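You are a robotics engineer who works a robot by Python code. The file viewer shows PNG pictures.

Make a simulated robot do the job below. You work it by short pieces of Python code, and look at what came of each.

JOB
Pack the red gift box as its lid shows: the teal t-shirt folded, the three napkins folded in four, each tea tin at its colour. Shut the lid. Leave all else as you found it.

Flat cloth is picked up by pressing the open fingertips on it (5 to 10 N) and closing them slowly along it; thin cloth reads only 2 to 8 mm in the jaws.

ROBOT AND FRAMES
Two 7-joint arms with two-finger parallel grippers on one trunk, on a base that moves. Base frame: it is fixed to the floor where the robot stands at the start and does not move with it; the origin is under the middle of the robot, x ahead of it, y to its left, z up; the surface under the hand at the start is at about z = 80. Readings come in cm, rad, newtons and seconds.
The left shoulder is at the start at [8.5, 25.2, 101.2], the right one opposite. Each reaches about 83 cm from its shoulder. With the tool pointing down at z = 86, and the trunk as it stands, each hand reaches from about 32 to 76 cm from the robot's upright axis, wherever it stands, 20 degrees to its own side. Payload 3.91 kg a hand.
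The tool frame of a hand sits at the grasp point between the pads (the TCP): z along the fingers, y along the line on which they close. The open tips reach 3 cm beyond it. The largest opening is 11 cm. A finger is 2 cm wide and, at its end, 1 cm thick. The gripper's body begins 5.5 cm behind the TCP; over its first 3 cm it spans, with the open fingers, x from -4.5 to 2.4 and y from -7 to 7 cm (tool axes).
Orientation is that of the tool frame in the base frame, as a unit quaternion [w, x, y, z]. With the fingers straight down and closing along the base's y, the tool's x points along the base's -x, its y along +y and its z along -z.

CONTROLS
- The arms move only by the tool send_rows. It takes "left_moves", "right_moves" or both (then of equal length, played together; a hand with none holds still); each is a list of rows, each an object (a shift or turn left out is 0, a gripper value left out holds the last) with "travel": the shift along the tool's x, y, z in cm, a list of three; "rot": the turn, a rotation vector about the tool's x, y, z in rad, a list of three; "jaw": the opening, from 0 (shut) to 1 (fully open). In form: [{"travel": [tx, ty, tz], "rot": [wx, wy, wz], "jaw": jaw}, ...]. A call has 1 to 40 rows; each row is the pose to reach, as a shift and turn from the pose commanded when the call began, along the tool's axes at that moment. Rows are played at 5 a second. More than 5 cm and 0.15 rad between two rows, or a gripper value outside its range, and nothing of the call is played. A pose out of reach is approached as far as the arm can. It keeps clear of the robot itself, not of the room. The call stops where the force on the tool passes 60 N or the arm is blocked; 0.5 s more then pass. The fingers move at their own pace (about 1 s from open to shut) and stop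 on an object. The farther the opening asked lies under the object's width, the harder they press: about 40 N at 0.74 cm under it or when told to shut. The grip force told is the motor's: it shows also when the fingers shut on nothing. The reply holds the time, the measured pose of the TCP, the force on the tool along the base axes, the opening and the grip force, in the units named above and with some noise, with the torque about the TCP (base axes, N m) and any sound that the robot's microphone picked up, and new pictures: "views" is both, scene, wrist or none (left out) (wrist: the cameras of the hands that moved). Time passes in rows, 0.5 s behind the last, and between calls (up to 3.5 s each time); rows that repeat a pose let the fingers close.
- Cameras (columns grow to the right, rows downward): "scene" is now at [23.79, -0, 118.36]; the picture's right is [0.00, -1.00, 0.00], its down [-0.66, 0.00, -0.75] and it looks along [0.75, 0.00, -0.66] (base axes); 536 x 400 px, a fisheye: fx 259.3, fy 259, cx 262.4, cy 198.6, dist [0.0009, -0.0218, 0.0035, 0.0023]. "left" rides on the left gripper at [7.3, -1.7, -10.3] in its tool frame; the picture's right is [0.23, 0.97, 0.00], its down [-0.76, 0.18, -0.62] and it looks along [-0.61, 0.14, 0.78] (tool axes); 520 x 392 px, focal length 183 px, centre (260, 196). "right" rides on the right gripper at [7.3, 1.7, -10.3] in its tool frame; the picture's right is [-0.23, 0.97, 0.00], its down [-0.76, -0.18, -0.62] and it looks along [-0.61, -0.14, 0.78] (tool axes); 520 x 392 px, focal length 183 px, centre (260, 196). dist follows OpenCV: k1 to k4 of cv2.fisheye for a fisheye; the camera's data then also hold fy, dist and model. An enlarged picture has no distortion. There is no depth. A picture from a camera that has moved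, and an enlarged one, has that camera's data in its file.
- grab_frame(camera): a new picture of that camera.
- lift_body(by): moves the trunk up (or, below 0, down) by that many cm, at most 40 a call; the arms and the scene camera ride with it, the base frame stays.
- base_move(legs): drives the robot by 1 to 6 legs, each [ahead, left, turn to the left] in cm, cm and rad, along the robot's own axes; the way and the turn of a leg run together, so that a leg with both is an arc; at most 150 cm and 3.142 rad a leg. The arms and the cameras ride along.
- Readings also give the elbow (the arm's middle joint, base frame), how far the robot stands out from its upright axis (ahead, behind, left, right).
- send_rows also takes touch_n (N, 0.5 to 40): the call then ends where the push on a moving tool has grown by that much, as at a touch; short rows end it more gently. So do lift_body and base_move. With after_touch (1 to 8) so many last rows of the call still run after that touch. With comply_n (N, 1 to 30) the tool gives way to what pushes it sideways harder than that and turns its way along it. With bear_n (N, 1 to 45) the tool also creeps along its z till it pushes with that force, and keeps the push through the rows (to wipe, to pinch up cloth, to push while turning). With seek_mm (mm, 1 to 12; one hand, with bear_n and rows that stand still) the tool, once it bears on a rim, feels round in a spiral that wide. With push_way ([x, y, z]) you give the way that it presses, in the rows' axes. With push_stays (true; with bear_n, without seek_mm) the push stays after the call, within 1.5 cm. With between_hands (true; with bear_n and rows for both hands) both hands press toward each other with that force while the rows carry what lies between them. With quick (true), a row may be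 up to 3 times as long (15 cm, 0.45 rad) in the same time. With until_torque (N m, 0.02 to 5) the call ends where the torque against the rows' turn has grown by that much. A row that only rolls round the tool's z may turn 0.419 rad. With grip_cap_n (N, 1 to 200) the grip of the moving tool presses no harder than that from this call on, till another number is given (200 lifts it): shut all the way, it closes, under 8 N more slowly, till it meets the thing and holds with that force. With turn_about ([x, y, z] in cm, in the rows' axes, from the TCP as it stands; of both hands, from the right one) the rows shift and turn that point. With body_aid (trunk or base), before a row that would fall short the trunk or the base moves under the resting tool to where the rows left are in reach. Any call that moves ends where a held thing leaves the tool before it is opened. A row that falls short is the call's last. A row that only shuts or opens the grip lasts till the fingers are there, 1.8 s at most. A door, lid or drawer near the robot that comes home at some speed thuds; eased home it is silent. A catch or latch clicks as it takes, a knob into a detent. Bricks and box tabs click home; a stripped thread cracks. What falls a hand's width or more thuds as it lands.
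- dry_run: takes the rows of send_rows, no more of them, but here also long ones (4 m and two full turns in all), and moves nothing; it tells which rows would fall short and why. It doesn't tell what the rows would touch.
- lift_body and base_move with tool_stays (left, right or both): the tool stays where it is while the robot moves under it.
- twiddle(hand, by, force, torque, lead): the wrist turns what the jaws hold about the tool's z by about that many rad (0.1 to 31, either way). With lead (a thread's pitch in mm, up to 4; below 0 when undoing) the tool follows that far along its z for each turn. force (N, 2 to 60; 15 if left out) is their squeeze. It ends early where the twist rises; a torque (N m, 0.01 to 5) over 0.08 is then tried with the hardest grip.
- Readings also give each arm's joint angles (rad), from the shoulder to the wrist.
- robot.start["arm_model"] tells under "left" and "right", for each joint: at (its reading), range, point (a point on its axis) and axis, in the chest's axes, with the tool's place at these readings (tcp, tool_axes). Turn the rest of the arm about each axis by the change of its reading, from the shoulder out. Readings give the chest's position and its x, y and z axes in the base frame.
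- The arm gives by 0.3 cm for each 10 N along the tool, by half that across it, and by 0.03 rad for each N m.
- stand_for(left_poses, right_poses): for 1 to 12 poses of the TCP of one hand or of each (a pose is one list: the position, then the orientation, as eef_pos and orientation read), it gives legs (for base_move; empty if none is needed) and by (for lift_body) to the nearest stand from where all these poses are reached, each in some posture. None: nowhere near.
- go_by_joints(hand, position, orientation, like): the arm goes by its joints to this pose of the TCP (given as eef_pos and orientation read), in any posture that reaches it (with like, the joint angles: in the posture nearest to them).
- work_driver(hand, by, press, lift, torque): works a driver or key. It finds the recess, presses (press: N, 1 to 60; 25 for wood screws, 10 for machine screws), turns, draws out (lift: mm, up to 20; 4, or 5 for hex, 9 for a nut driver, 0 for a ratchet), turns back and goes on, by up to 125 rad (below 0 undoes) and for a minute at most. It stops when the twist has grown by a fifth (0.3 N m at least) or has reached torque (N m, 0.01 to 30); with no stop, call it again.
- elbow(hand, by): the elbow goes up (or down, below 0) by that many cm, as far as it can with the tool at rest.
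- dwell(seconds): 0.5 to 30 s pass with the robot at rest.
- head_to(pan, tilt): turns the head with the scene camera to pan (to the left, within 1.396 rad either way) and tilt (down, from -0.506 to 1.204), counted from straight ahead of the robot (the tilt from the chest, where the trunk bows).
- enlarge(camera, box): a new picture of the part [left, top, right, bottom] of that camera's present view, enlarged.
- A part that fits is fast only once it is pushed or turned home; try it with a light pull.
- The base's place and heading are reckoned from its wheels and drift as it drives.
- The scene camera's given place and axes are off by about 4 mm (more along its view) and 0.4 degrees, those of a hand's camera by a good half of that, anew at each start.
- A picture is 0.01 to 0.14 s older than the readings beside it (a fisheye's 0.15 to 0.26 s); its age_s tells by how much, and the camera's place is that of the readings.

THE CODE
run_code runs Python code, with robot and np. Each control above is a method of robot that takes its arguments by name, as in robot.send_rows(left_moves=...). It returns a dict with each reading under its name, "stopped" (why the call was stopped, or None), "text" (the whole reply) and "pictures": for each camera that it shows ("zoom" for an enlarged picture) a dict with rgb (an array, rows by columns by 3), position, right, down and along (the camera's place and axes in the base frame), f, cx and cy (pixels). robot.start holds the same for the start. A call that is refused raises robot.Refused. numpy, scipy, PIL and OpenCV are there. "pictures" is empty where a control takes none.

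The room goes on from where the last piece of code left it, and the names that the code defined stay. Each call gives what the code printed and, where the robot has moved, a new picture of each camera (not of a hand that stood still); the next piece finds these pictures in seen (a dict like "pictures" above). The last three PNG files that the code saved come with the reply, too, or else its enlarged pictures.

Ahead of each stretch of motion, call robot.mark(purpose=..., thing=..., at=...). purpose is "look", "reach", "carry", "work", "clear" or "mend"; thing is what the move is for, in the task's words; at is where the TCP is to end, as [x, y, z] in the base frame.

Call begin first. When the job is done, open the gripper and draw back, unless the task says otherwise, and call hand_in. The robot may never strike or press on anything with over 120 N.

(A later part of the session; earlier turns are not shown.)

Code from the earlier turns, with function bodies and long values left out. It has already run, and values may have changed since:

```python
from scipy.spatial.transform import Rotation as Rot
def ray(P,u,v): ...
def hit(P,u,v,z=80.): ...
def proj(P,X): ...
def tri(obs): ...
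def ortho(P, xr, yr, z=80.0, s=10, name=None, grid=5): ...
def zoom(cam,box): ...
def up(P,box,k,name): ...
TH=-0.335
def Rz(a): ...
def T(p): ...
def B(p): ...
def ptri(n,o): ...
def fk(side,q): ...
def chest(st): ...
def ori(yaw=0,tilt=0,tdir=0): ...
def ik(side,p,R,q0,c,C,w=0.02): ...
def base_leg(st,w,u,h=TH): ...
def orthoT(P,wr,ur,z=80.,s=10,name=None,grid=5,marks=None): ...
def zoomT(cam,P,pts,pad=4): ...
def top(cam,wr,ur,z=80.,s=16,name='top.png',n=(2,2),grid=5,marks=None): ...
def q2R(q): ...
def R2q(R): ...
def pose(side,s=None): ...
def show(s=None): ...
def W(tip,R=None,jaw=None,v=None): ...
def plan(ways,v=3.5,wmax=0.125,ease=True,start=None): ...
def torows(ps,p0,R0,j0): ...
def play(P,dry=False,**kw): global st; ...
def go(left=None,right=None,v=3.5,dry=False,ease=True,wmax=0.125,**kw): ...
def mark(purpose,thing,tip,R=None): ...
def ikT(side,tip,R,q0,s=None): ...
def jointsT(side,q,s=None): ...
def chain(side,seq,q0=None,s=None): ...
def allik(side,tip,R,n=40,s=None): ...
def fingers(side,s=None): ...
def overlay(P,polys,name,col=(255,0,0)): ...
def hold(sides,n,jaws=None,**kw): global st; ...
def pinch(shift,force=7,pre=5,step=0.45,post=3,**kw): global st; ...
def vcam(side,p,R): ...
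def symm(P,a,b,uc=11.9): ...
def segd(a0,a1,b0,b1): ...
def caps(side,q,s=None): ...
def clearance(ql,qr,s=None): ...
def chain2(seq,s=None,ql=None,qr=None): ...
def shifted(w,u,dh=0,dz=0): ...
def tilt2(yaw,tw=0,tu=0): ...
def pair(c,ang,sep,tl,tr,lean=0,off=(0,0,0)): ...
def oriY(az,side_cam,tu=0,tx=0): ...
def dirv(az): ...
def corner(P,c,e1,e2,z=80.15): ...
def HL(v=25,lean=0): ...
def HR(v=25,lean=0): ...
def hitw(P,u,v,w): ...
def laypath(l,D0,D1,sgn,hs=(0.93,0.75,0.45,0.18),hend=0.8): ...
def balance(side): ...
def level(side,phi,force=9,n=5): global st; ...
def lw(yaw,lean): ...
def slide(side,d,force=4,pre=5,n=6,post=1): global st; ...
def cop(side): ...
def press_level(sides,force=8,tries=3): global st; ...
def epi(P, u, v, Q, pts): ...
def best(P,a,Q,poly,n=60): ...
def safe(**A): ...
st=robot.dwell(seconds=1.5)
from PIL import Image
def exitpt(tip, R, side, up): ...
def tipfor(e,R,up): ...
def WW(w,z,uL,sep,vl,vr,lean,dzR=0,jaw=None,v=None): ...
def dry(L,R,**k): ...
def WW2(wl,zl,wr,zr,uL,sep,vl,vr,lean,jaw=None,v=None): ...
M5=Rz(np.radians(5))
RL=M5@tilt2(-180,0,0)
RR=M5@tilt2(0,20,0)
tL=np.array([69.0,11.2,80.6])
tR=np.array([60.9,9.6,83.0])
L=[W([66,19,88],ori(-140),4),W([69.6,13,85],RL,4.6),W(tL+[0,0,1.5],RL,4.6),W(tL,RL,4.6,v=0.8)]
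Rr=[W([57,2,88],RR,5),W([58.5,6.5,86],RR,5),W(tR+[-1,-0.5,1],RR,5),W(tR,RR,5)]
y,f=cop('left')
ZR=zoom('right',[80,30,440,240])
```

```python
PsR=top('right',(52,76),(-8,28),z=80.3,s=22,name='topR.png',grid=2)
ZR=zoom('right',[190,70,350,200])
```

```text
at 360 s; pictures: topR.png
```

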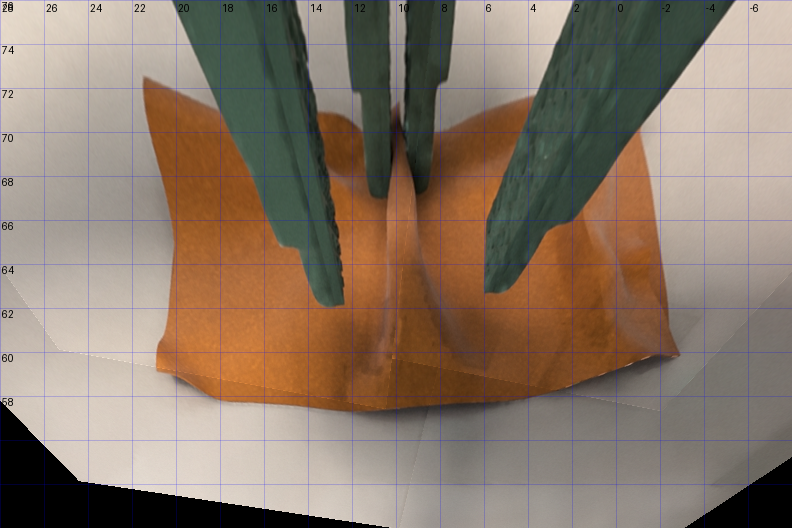

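```python
tR=np.array([60.7,9.55,80.9])
mark('work','orange napkin',[60.7,9.55,80.4],RR)
safe(right=[W(tR,RR,4.8)],v=1.0)
press_level(['right'],force=11);show()
y,f=cop('right');print(y,f)
if abs(y)<0.7*2.9:
    pinch({'right':[0,0,0]},force=11,pre=1,step=0.45,post=3);show()
ZR=zoom('right',[60,30,460,240])
PsR=top('right',(52,76),(-8,28),z=80.3,s=22,name='topR.png',grid=2)
```

```text
right load 10.2 N at y -1.00 of 2.8 z [ 0.34  0.02 -0.94]
t 362.9 stopped: None
  left tcp [69.04 11.12 83.07] tip [69.04 11.12 80.07] F [0.8 0.3 8. ] w 0.58 g 31.1 q [ 1.89  0.63 -1.77  1.72  1.42 -1.31 -1.93]
  right tcp [60.04  9.53 83.01] tip [61.07  9.59 80.19] F [ 0.2 -2.  10.9] w 4.61 g 1.3 q [ 1.81 -0.22 -1.8   1.5   1.02 -1.43  1.73]
   ["right joints allow a turn about the tool's z of: [1.745, -1.745]"]
-0.9975463399033707 10.222460553624565
t 366.4 stopped: None
  left tcp [69.   11.1  83.06] tip [68.99 11.09 80.06] F [-0.7 -0.1  7.8] w 0.29 g 18.1 q [ 1.89  0.63 -1.77  1.72  1.42 -1.31 -1.93]
  right tcp [60.13  9.64 82.98] tip [61.17  9.75 80.17] F [ 1.2 -0.3 12.4] w 0.36 g 40.0 q [ 1.8  -0.21 -1.8   1.5   1.01 -1.42  1.74]
   ["right joints allow a turn about the tool's z of: [1.745, -1.745]"]
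at 366 s; pictures: scene, right, left, topR.png
```

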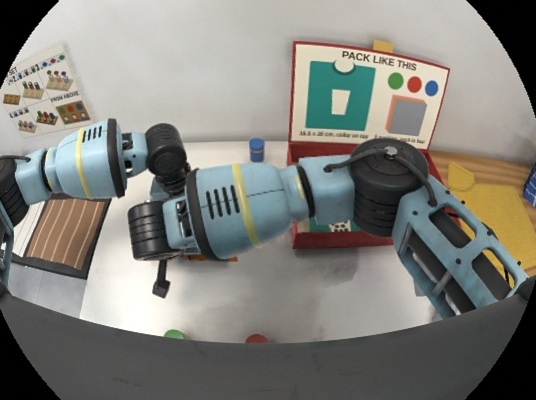

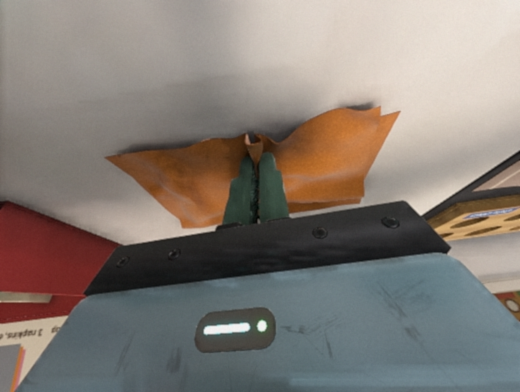

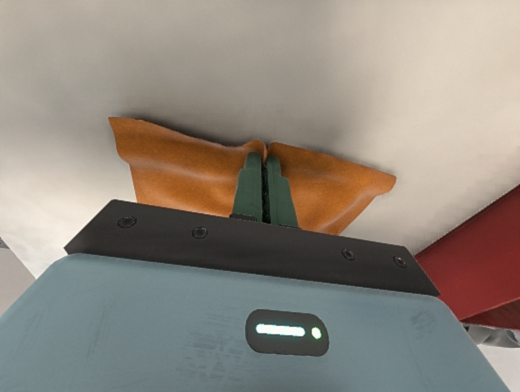

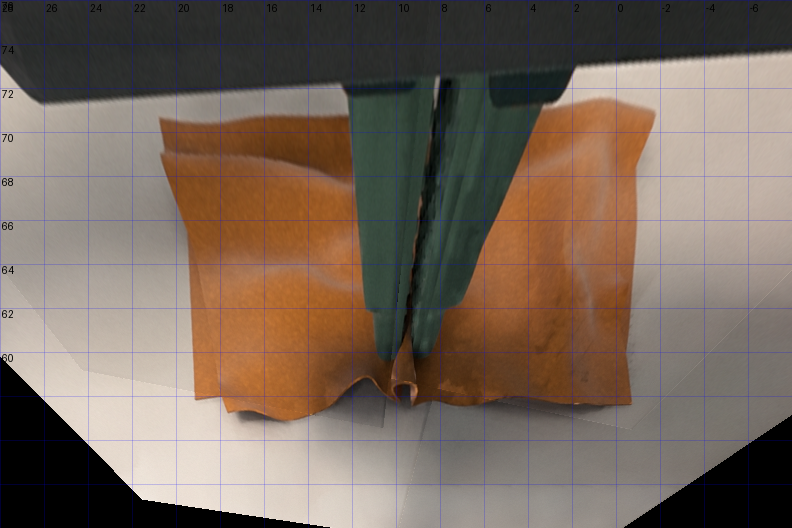

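```python
pl,Rl=pose('left');pr,Rr_=pose('right');tl0=pl+3*Rl[:,2];tr0=pr+3*Rr_[:,2]
OFF=np.array([0.85,1.2,-0.1]);c0=(tl0+tr0)/2;d0=tl0-tr0-OFF;print(c0,d0)
RL0=M5@tilt2(-180,0,0);RR0=M5@tilt2(0,20,0)
def PP(c,da,lean=0,k=1.0,jaw=None,v=None):
    M=Rot.from_rotvec([0,-np.radians(lean),0]).as_matrix()@Rz(np.radians(da));d=M@d0*k;c=np.array(c,float)
    return W(c+d/2+OFF/2,M@RL0,jaw,v),W(c-d/2-OFF/2,M@RR0,jaw,v)
seq=[PP(c0+[0,0,2.5],0,v=1.2),PP(c0+[0,0,11.5],0),PP(c0+[0,-3,15],25,k=0.98),PP(c0+[0,-7,17],55,k=0.97),PP(c0+[0,-11,17.5],86,k=0.97)]
mark('carry','orange napkin',seq[-1][1]['tip'],seq[-1][1]['R'])
safe(left=[s[0] for s in seq],right=[s[1] for s in seq],v=2.4,wmax=0.1);show()
P=robot.grab_frame(camera='scene')['pictures']['scene'];Z=zoomT('scene',P,[[65,12,100],[65,-12,82]],pad=15)
```

```text
[65.08 10.42 80.11] [ 6.96  0.14 -0.01]
t 371.5 stopped: None
  left tcp [ 65.68   3.47 100.09] tip [65.7   3.47 97.09] F [-0.4 -0.1  0.4] w 0.29 g 17.7 q [ 2.18  0.5  -1.64  1.84  1.7  -1.54 -0.21]
  right tcp [ 64.74  -5.55 100.04] tip [64.7  -4.54 97.22] F [ 0.5  0.7 -1.1] w 0.25 g 40.2 q [ 1.97  0.41 -1.43  1.82  1.64 -1.36 -0.19]
   ["left joints allow a turn about the tool's z of: [2.793, -3.665]", "right joints allow a turn about the tool's z of: [2.618, -2.793]"]
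at 372 s; pictures: scene, right, left, 677_zoom.png
```

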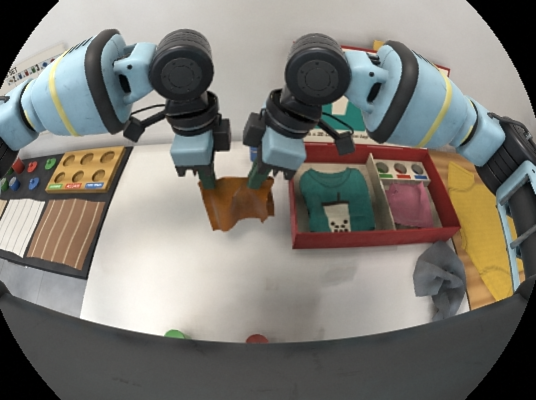

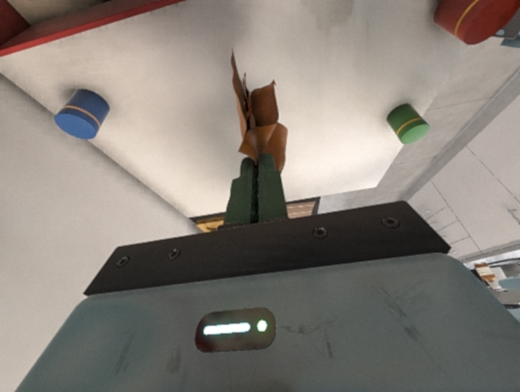

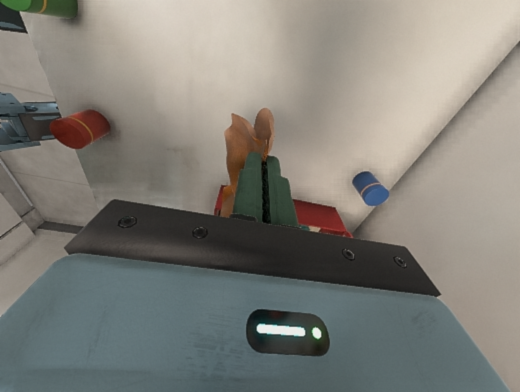

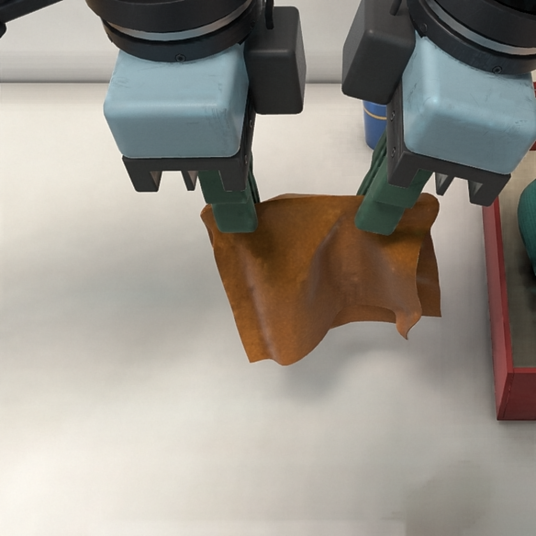

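```python
ZR=zoom('right',[190,35,330,175]);ZL=zoom('left',[195,85,315,185])
Image.fromarray(robot.start['pictures']['scene']['rgb']).resize((1072,800)).save('st.png')
Image.fromarray(np.hstack([np.array(Image.fromarray(Z_['rgb']).resize((520,480))) for Z_ in (ZR,ZL)])).save('two.png')
print(st['text'])
```

```text
clock: 371.5
left_eef_pos: [63.17, -18.32, 100.09]
left_orientation: [0.002, 0.81, 0.586, 0.002]
left_force: [-0.4, 0.0, 0.4]
left_wrist_torque: [-0.14, 0.04, -0.02]
left_width: 0.29
left_grip_force: 17.7
left_joint angles: [2.18, 0.496, -1.642, 1.843, 1.705, -1.539, -0.209]
left_elbow: [63.39, 12.5, 119.69]
right_eef_pos: [59.32, -26.53, 100.04]
right_orientation: [0.136, -0.577, 0.798, 0.105]
right_force: [0.7, 0.5, -1.1]
right_wrist_torque: [0.06, 0.02, -0.01]
right_width: 0.25
right_grip_force: 40.2
right_joint angles: [1.972, 0.408, -1.428, 1.815, 1.635, -1.365, -0.19]
right_elbow: [40.09, -57.9, 113.9]
left joints allow a turn about the tool's z of: [2.793, -3.665]
right joints allow a turn about the tool's z of: [2.618, -2.793]
trunk travel left (down, up): [-41.1, 10.3]
robot x, y, heading: [16.09, -11.54, -0.336]
stands out: [52.0, 29.0, 44.0, 42.0]
chest position: [20.33, -13.05, 115.79]
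chest axes: [[0.8507, -0.2995, -0.432], [0.332, 0.9433, 0.0], [0.4075, -0.1435, 0.9019]]
head pan, tilt: [0.0, 0.949]
at 372 s; pictures: st.png, two.png
```

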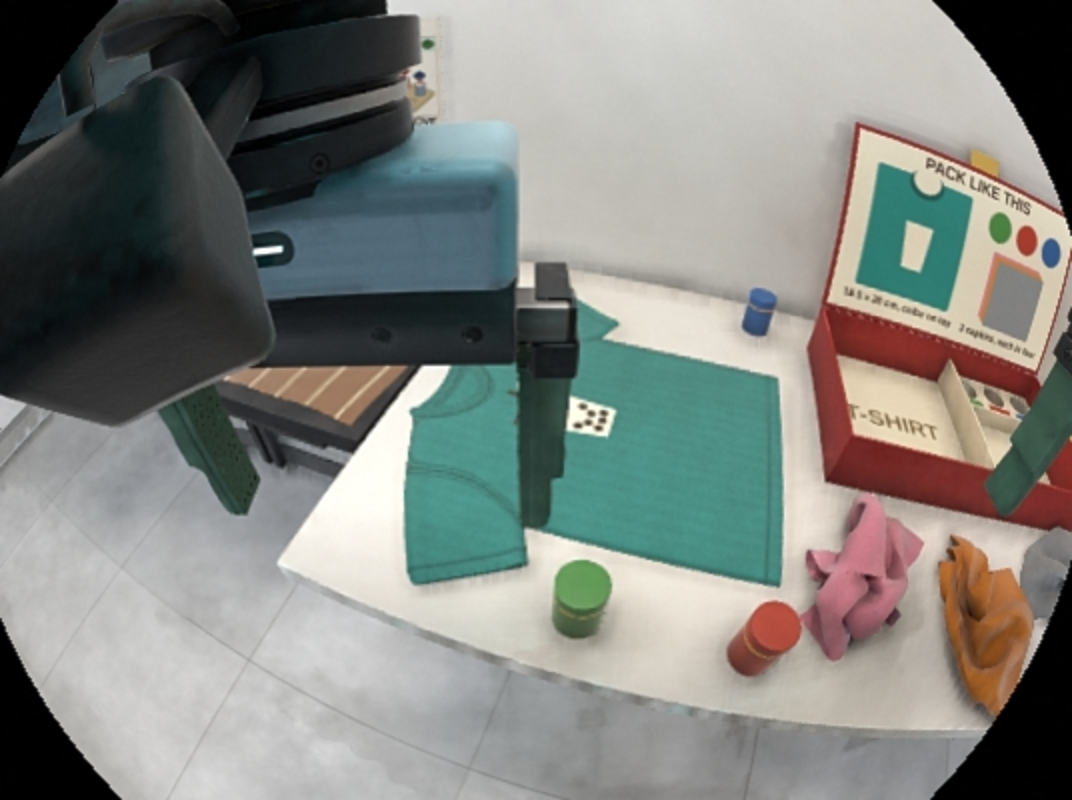

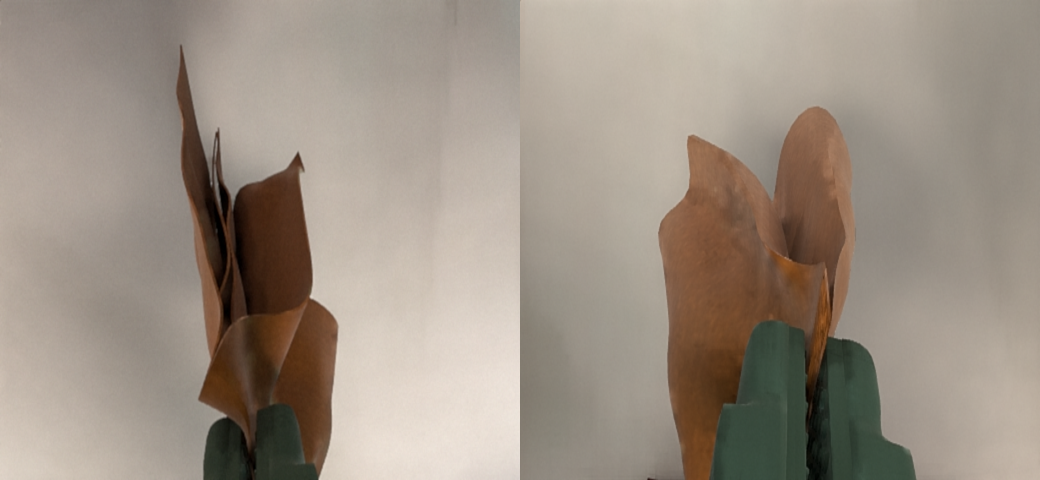

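```python
PL=robot.grab_frame(camera='left')['pictures']['left']
ZL=zoom('left',[0,60,150,290])
import os,glob
print(os.getcwd(),len(glob.glob('*.png')),sorted(glob.glob('*.png'))[:40])
for uv in [(40,228),(5,185),(5,160),(5,240)]:
    print(uv,T(hit(PL,*uv,0.)))
```

```text
/workdir/runs/start0 21 ['a.png', 'b.png', 'box.png', 'c.png', 'collar.png', 'fl.png', 'fr.png', 'left.png', 'right.png', 'sc.png', 'st.png', 'tl.png', 'top.png', 'topL.png', 'topR.png', 'tr.png', 'two.png', 'z.png', 'z4.png', 'zr.png', 'zs.png']
(40, 228) [ -95.4  -156.71    0.  ]
(5, 185) [ -97.81 -109.26    0.  ]
(5, 160) [-85.86 -85.47   0.  ]
(5, 240) [-135.32 -183.92   -0.  ]
at 372 s; pictures: 682_zoom.png
```

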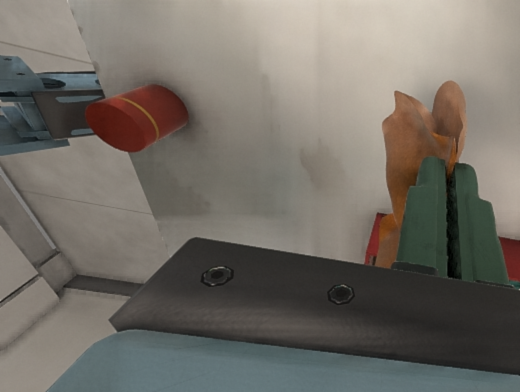

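```python
robot.mark(purpose='look',thing='floor beside the red gift box',at=[float(x) for x in st['right_eef_pos']])
st=robot.head_to(pan=-1.0,tilt=0.95)
P=st['pictures']['scene'];Image.fromarray(P['rgb']).resize((1072,800)).save('sc.png')
```

```text
at 373 s; pictures: scene, sc.png
```

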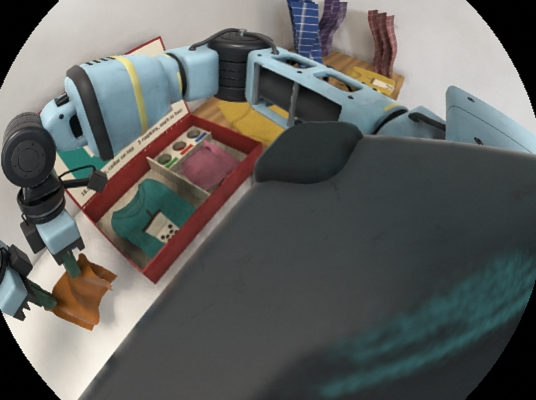

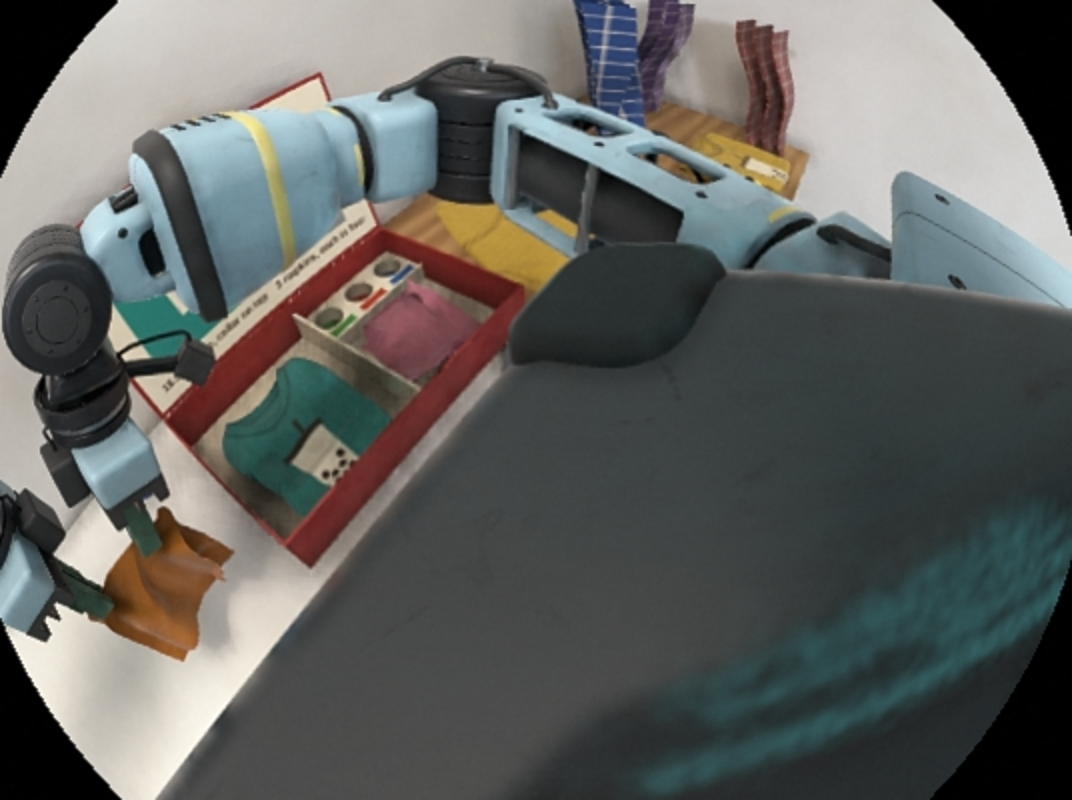

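```python
st=robot.head_to(pan=0,tilt=0.95)
S=robot.start['pictures'];print(S.keys())
Image.fromarray(S['right']['rgb']).resize((1040,784)).save('a.png')
Image.fromarray(S['left']['rgb']).resize((1040,784)).save('b.png')
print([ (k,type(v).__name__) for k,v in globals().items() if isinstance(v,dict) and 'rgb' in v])
print(robot.start['text'][:1500])
import subprocess;print(subprocess.run('ls -R /workdir | head -60; ls /workdir/runs/start0 | wc -l',shell=True,capture_output=True,text=True).stdout)
```

```text
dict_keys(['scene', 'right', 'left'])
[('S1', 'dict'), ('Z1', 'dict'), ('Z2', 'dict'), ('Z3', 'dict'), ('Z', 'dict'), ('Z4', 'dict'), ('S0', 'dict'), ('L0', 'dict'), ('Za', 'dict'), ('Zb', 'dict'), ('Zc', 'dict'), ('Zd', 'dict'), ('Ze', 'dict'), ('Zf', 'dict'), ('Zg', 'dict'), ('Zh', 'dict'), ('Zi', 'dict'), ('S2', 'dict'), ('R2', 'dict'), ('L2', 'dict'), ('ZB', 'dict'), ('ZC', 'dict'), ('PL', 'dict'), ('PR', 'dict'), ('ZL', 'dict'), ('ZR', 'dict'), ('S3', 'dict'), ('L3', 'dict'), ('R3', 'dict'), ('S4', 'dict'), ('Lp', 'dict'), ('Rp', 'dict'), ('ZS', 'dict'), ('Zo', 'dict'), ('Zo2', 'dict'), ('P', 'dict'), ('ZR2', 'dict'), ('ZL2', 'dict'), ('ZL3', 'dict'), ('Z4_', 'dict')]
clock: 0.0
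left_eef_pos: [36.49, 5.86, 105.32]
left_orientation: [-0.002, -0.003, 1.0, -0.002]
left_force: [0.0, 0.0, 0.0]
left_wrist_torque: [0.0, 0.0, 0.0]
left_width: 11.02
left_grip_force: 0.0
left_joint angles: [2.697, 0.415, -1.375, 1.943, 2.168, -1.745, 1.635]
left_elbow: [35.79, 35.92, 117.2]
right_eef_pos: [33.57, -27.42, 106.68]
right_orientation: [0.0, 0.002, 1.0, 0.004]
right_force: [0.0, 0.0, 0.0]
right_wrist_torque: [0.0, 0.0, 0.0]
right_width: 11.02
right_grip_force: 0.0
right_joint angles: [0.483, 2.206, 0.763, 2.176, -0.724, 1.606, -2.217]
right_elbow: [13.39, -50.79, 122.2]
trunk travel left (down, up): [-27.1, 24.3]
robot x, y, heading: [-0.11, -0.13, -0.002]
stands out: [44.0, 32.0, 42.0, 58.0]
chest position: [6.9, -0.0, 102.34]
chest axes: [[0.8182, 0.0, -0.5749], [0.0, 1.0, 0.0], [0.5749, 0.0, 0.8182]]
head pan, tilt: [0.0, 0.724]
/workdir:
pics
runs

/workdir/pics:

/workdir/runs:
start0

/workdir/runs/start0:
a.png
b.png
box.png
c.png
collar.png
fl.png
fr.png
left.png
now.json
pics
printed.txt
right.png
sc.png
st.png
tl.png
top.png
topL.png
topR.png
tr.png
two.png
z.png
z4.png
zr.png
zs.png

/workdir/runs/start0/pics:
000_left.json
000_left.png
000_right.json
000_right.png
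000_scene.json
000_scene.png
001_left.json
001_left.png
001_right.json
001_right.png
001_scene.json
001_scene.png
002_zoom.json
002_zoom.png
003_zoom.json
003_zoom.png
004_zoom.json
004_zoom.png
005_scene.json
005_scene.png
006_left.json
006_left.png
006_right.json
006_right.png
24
at 375 s; pictures: scene, a.png, b.png
```

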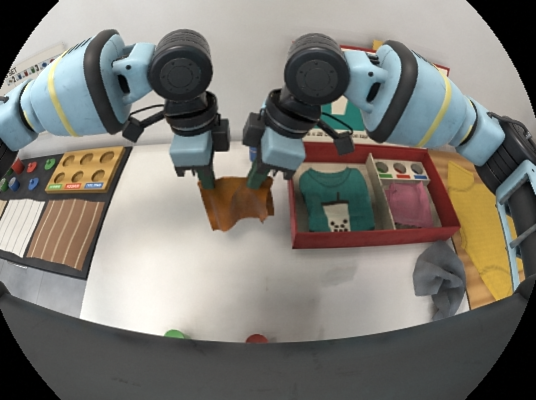

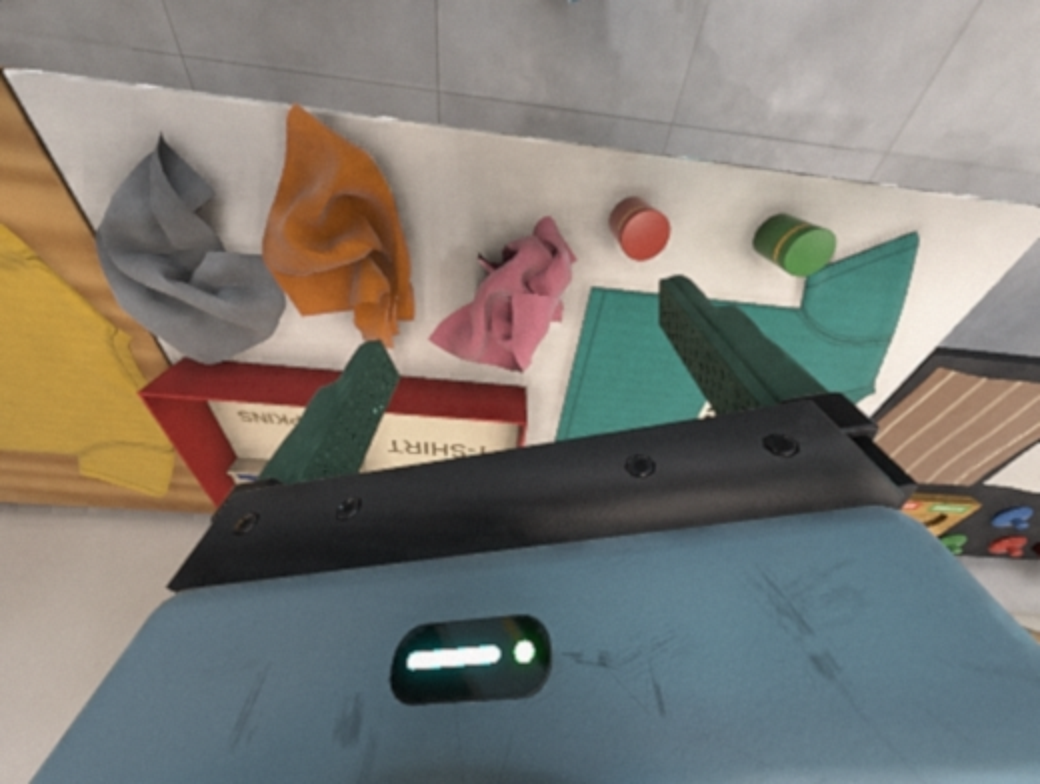

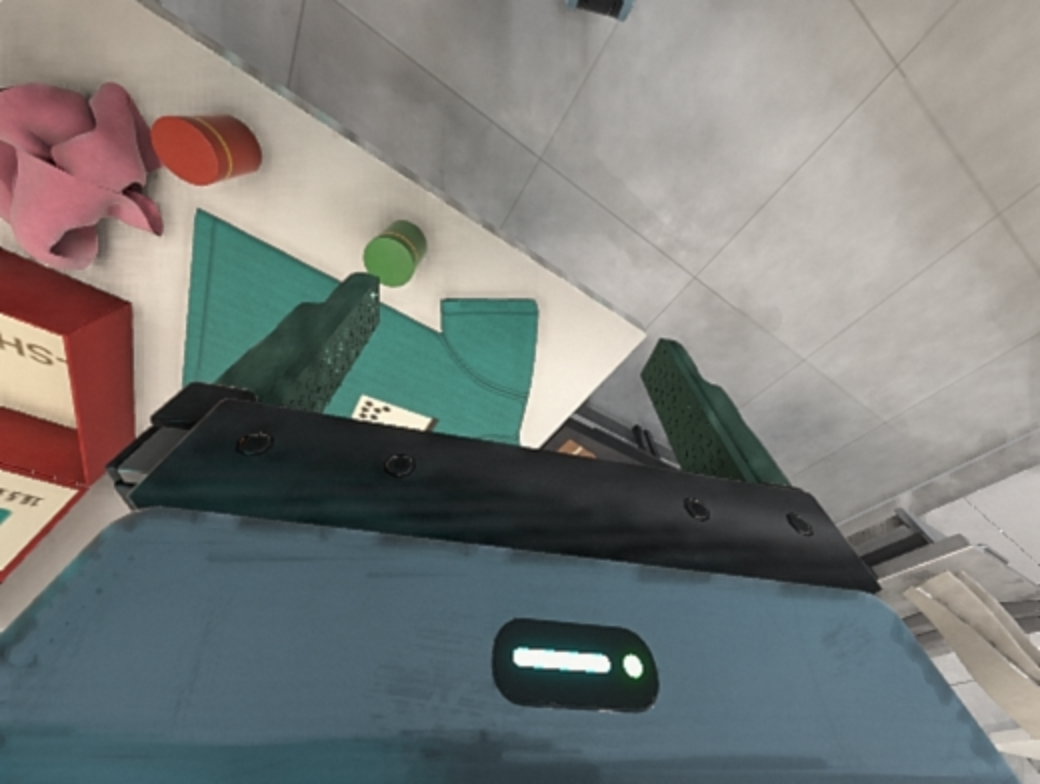

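```python
import json
fs=sorted(glob.glob('pics/*_left.json')+glob.glob('pics/*_right.json'))
print(len(fs));print(open(fs[10]).read()[:600])
def loadP(f):
    d=json.load(open(f));d['rgb']=np.array(Image.open(f[:-4]+'png').convert('RGB'));return d
```

```text
258
{"position": [60.75, 17.11, 99.22], "right": [0.9947, -0.102, -0.006], "down": [-0.0758, -0.7762, 0.6259], "along": [-0.0685, -0.6221, -0.7798], "f": 182.8, "cx": 260.0, "cy": 196.0, "age_s": 0.036}
at 375 s; pictures: none, as the robot has not moved
```

```python
cand=[]
pts=np.array([[w,u,5] for w in (-10,5,18) for u in (-45,-60,-80,-100)],float)
for f in fs:
    d=json.load(open(f));C=np.array(d['position']);Ct=T(C);n=0
    for X in pts:
        Xb=B(X)-C;z=Xb@np.array(d['along'])
        if z<=0: continue
        x=260+d['f']*(Xb@np.array(d['right']))/z;y=196+d['f']*(Xb@np.array(d['down']))/z
        s=(Ct[2]-80)/(Ct[2]-X[2]);Q=Ct+s*(X-Ct)
        if 0<x<520 and 0<y<195 and Q[0]<34: n+=1
    if n: cand.append((n,f))
cand.sort(reverse=True);print(cand[:30])
sel=[];last=[]
for n,f in cand:
    p=np.array(json.load(open(f))['position'])
    if all(np.linalg.norm(p-q)>4 for q in last): sel.append(f);last.append(p)
    if len(sel)==6: break
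print(sel)
ims=[np.array(Image.open(f[:-4]+'png').convert('RGB')) for f in sel]
while len(ims)<6: ims.append(ims[0]*0)
Image.fromarray(np.vstack([np.hstack(ims[:3]),np.hstack(ims[3:6])])).save('a.png')
```

```text
[(8, 'pics/398_left.json'), (7, 'pics/022_right.json'), (6, 'pics/052_left.json'), (4, 'pics/390_left.json'), (4, 'pics/243_left.json'), (2, 'pics/274_left.json')]
['pics/398_left.json', 'pics/022_right.json', 'pics/052_left.json', 'pics/390_left.json', 'pics/243_left.json', 'pics/274_left.json']
at 375 s; pictures: a.png
```

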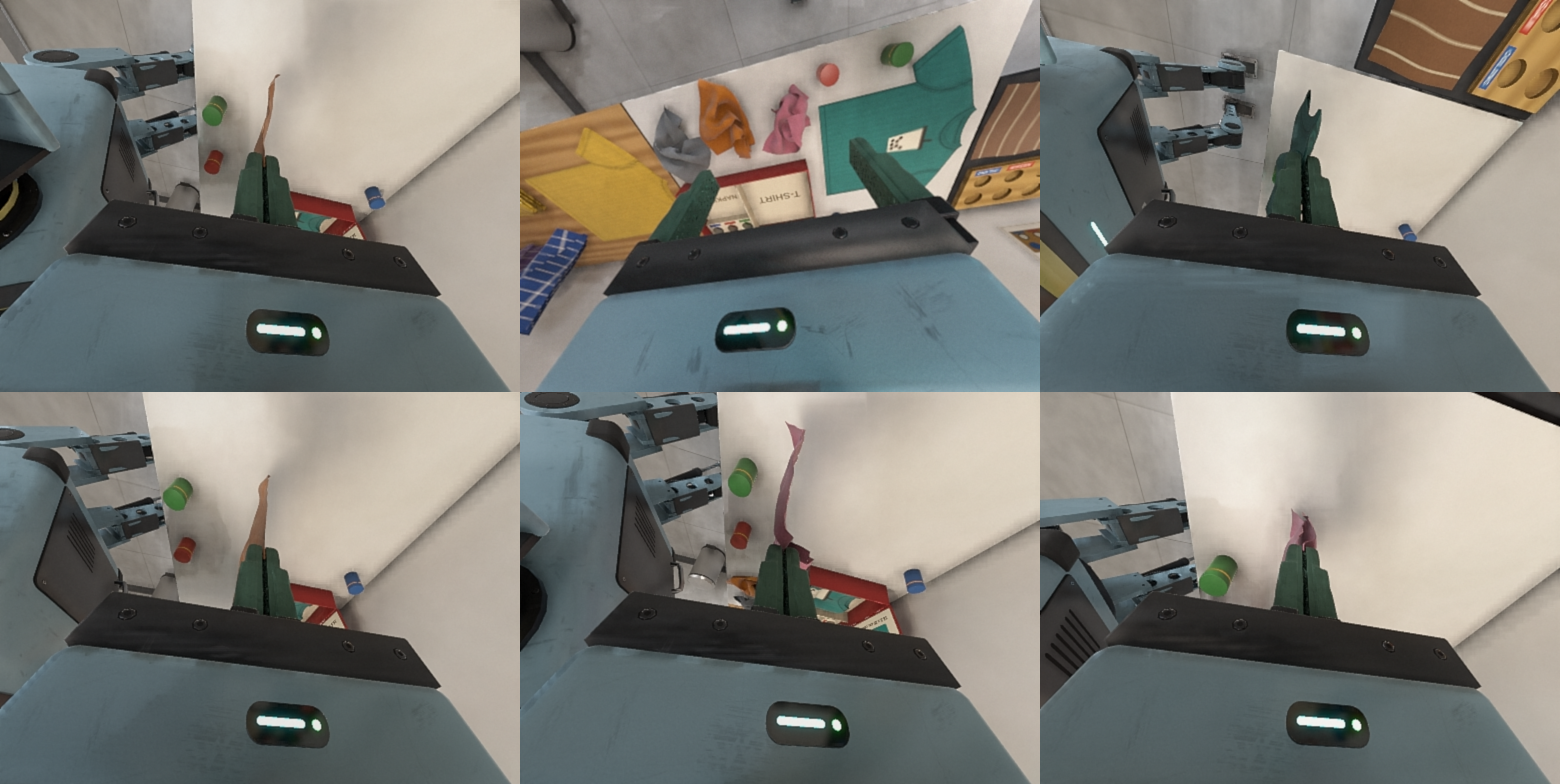

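```python
def LP(f):
    d=loadP(f)
    for k in('position','right','down','along'): d[k]=np.array(d[k])
    return d
Pb=LP('pics/022_right.json');Pc=LP('pics/243_left.json')
for uv in [(56,38),(50,22),(45,50),(60,108),(20,70)]: print(uv,T(hit(Pb,*uv,0.)))
for uv in [(186,153),(200,157),(178,158)]: print(uv,T(hit(Pc,*uv,0.)))
d0k=0.97
for (bw,bu,dh) in [(19,-28,0),(19,-28,-0.2),(19,-35,0),(19,-40,0),(19,-44,0)]:
    print('stand',bw,bu,dh)
    s=shifted(bw,bu,dh)
    seq=[PP([60,-43.8,96],86,-15,0.97),PP([66,-43.8,89],86,-15,0.97),PP([73.3,-43.8,82.3],86,-5,0.97)]
    chain2([((a['tip'],a['R']),(b['tip'],b['R'])) for a,b in seq],s)
```

```text
(56, 38) [   3.03 -118.28    0.  ]
(50, 22) [  -2.77 -115.6     0.  ]
(45, 50) [   5.66 -128.74    0.  ]
(60, 108) [  31.7  -147.22    0.  ]
(20, 70) [   9.5  -151.44    0.  ]
(186, 153) [ -11.72 -117.61   -0.  ]
(200, 157) [   1.88 -118.1     0.  ]
(178, 158) [ -21.25 -128.91    0.  ]
stand 19 -28 0
[ 61. -40.  96.] [ 59. -48.  96.] err 0.0 0.0 (np.float64(2.7), 'body', 'body') [ 2.1 -0.1 -1.6  1.3  1.9 -1.6 -0.2] [ 1.9  1.  -1.4  2.   1.9 -1.5 -0.5]
[ 67. -40.  89.] [ 65. -48.  89.] err 0.0 0.0 (np.float64(2.7), 'body', 'body') [ 2.  -0.2 -1.7  0.9  1.8 -1.6 -0.4] [ 1.8  0.9 -1.4  1.7  1.8 -1.5 -0.7]
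[ 74. -40.  82.] [ 73. -48.  82.] err 0.3 0.0 (np.float64(2.9), 'body', 'body') [ 1.8 -0.4 -1.6  0.6  1.5 -1.5 -0.6] [ 1.7  0.8 -1.5  1.5  1.7 -1.3 -0.9]
stand 19 -28 -0.2
[ 61. -40.  96.] [ 59. -48.  96.] err 0.0 0.0 (np.float64(2.7), 'body', 'body') [ 2.1  0.2 -1.6  1.5  1.9 -1.6  0. ] [ 1.9  0.7 -1.4  1.8  1.9 -1.6 -0.6]
[ 67. -40.  89.] [ 65. -48.  89.] err 0.0 0.0 (np.float64(2.7), 'body', 'body') [ 2.   0.1 -1.7  1.3  1.8 -1.5 -0.2] [ 1.8  0.5 -1.4  1.5  1.8 -1.5 -0.8]
[ 74. -40.  82.] [ 73. -48.  82.] err 0.0 0.0 (np.float64(2.7), 'body', 'body') [ 1.9  0.  -1.8  1.   1.7 -1.4 -0.4] [ 1.7  0.4 -1.5  1.2  1.7 -1.4 -1. ]
stand 19 -35 0
[ 61. -40.  96.] [ 59. -48.  96.] err 0.0 0.0 (np.float64(2.7), 'body', 'body') [ 2.1  0.1 -1.6  1.5  1.9 -1.6 -0.1] [ 1.9  0.8 -1.4  2.   1.9 -1.5 -0.4]
[ 67. -40.  89.] [ 65. -48.  89.] err 0.0 0.0 (np.float64(2.7), 'body', 'body') [ 2.   0.  -1.7  1.2  1.8 -1.6 -0.4] [ 1.8  0.7 -1.4  1.7  1.8 -1.4 -0.6]
[ 74. -40.  82.] [ 73. -48.  82.] err 0.0 0.0 (np.float64(2.7), 'body', 'body') [ 1.9 -0.1 -1.8  0.9  1.7 -1.4 -0.5] [ 1.7  0.6 -1.5  1.5  1.6 -1.3 -0.8]
stand 19 -40 0
[ 61. -40.  96.] [ 59. -48.  96.] err 0.0 0.0 (np.float64(2.7), 'body', 'body') [ 2.1  0.2 -1.6  1.6  1.9 -1.6 -0.1] [ 1.9  0.7 -1.4  2.   1.9 -1.4 -0.3]
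[ 67. -40.  89.] [ 65. -48.  89.] err 0.0 0.0 (np.float64(2.7), 'body', 'body') [ 2.   0.2 -1.7  1.4  1.8 -1.5 -0.4] [ 1.8  0.6 -1.5  1.7  1.8 -1.4 -0.5]
[ 74. -40.  82.] [ 73. -48.  82.] err 0.0 0.0 (np.float64(2.7), 'body', 'body') [ 1.9  0.1 -1.8  1.1  1.6 -1.4 -0.5] [ 1.7  0.5 -1.5  1.5  1.6 -1.2 -0.7]
stand 19 -44 0
[ 61. -40.  96.] [ 59. -48.  96.] err 0.0 0.0 (np.float64(2.7), 'body', 'body') [ 2.1  0.4 -1.6  1.7  1.9 -1.6 -0.2] [ 1.9  0.6 -1.4  1.9  1.8 -1.4 -0.2]
[ 67. -40.  89.] [ 65. -48.  89.] err 0.0 0.0 (np.float64(2.7), 'body', 'body') [ 2.   0.3 -1.7  1.5  1.8 -1.5 -0.4] [ 1.8  0.5 -1.5  1.6  1.8 -1.4 -0.4]
[ 74. -40.  82.] [ 73. -48.  82.] err 0.0 0.0 (np.float64(2.7), 'body', 'body') [ 1.9  0.2 -1.8  1.2  1.6 -1.4 -0.5] [ 1.7  0.4 -1.5  1.4  1.6 -1.2 -0.6]
at 375 s; pictures: none, as the robot has not moved
```

```python
a,b=PP([60.7,-13.3,99.8],100.3,0,0.97)
mark('carry','orange napkin',[56.5,-47.3,99.8],b['R'])
if safe(left=[a],right=[b],v=3):
    leg=base_leg(st,18,-26,TH-0.25);print(leg)
    st=robot.base_move(legs=[leg]);show();print(st['robot x, y, heading'],T([*st['robot x, y, heading'][:2],0]))
Ps=top('scene',(52,90),(-60,-25),z=81,s=20,grid=2)
```

```text
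[1.574697762997331, -20.407570157270072, -0.24899999999999994]
t 379.3 stopped: None
  left tcp [ 57.13 -40.18 102.79] tip [ 57.12 -40.18  99.79] F [-0.3 -0.5  0.3] w 0.29 g 17.6 q [ 2.24  0.14 -1.6   1.73  1.78 -1.54  0.28]
  right tcp [ 55.47 -48.78 102.74] tip [ 55.47 -47.77  99.92] F [ 0.6  0.8 -0.9] w 0.25 g 40.0 q [ 1.96  0.78 -1.32  2.04  1.82 -1.48 -0.57]
[8.97, -30.06, -0.603] [ 18.35 -25.44   0.  ]
at 379 s; pictures: scene, right, left, top.png
```

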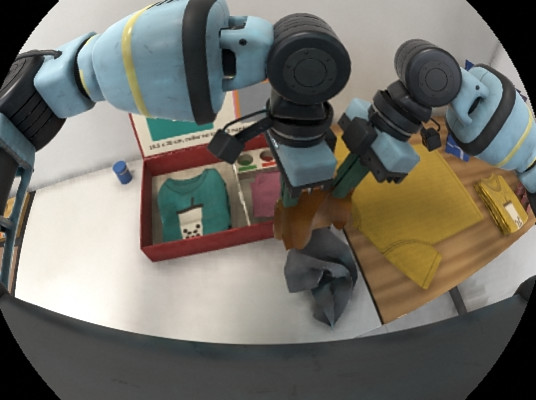

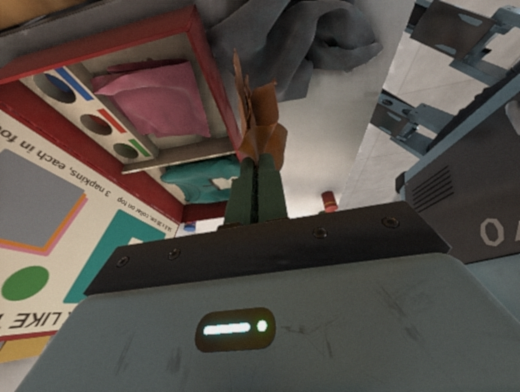

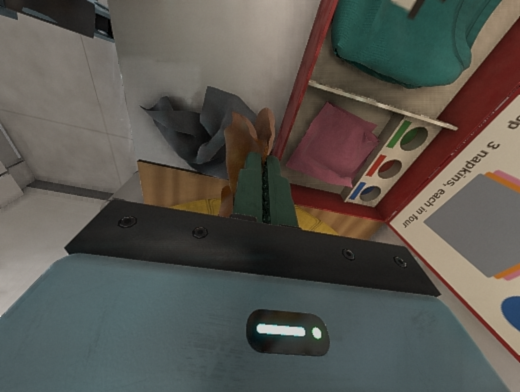

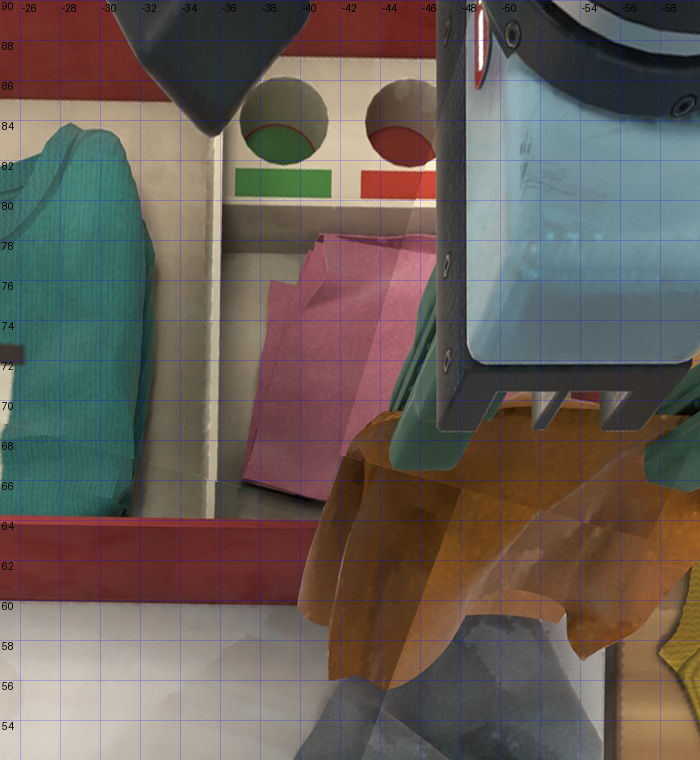

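```python
PsL=top('left',(56,90),(-58,-30),z=81,s=20,grid=2,name='topL.png')
PsR=top('right',(56,90),(-58,-30),z=81,s=20,grid=2,name='topR.png')
orthoT(PsL,(56,90),(-58,-30),87,20,'a.png',2,None);orthoT(PsR,(56,90),(-58,-30),87,20,'b.png',2,None)
Image.fromarray(np.hstack([np.array(Image.open(f)) for f in('topL.png','topR.png')])).save('c.png')
Image.fromarray(np.hstack([np.array(Image.open(f)) for f in('a.png','b.png')])).save('z.png')
ZR=zoom('right',[70,30,250,180]);Image.fromarray(ZR['rgb']).save('zr.png')
```

```text
at 380 s; pictures: c.png, z.png, zr.png
```

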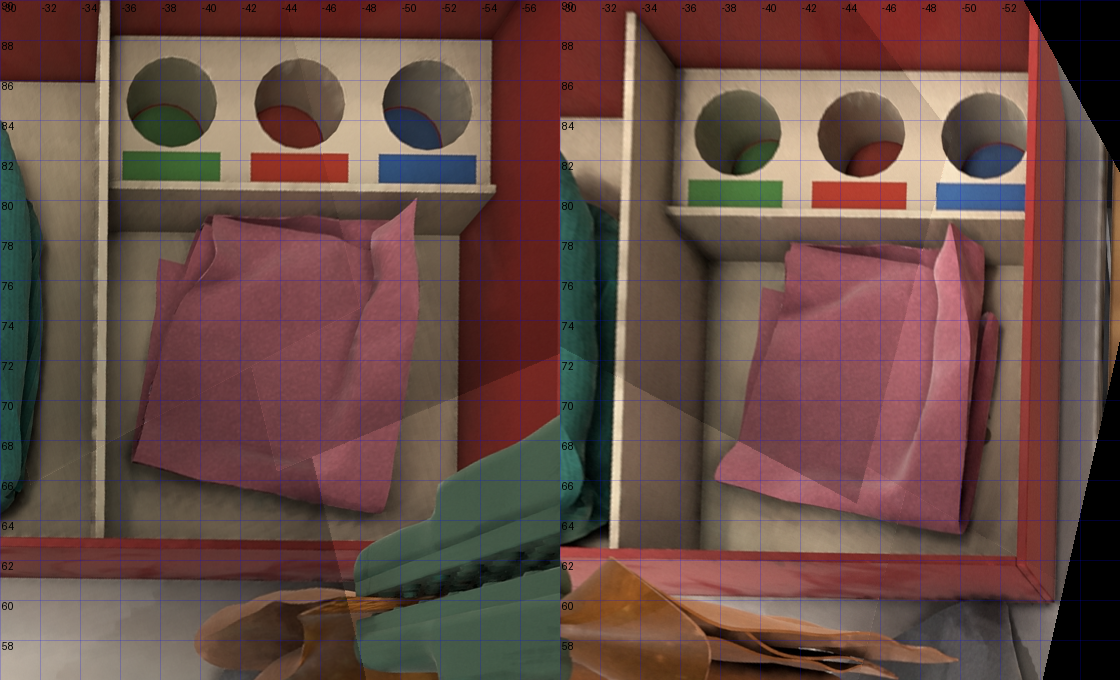

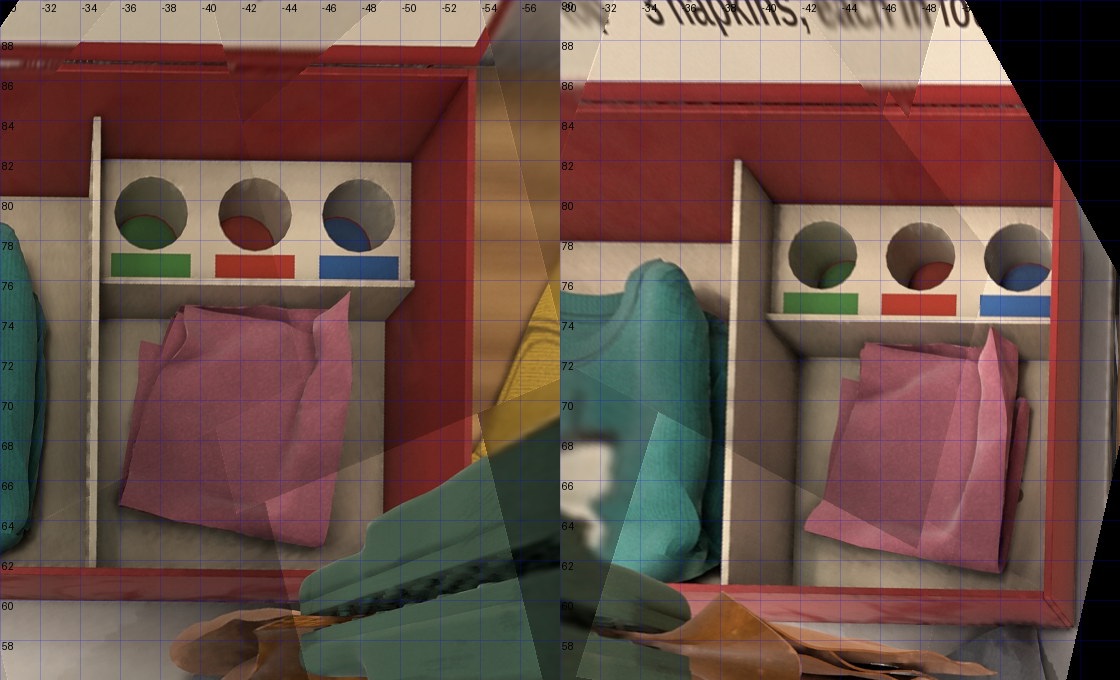

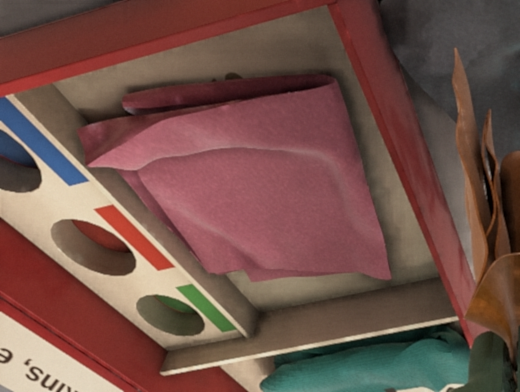

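```python
uc=-43.8
path=[(57.6,96.4,0),(61.5,95.3,-8),(66,92,-14),(69.5,88.6,-15),(71.6,86.2,-13),(72.7,84.6,-12)]
seq=[PP([w,uc,z],85,ln,0.95) for w,z,ln in path]
mark('carry','orange napkin',[73,-47.7,82.6],seq[-1][1]['R'])
safe(left=[s[0] for s in seq],right=[s[1] for s in seq],v=2.0,wmax=0.1);show()
ZL=zoom('left',[110,40,370,240]);ZR=zoom('right',[160,40,420,240])
```

```text
t 383.3 stopped: None
  left tcp [ 73.97 -40.06  87.37] tip [ 73.34 -40.06  84.44] F [-0.3  0.4  0.3] w 0.29 g 17.9 q [ 1.9   0.02 -1.67  0.87  1.74 -1.51 -0.48]
  right tcp [ 72.61 -48.86  87.4 ] tip [ 72.03 -47.84  84.64] F [ 0.1 -0.4 -0.5] w 0.25 g 39.5 q [ 1.8   0.24 -1.46  0.94  1.77 -1.53 -1.14]
   ["left joints allow a turn about the tool's z of: [2.443, -3.491]", "right joints allow a turn about the tool's z of: [2.618, -1.745]"]
at 383 s; pictures: scene, right, left, 709_zoom.png, 710_zoom.png
```

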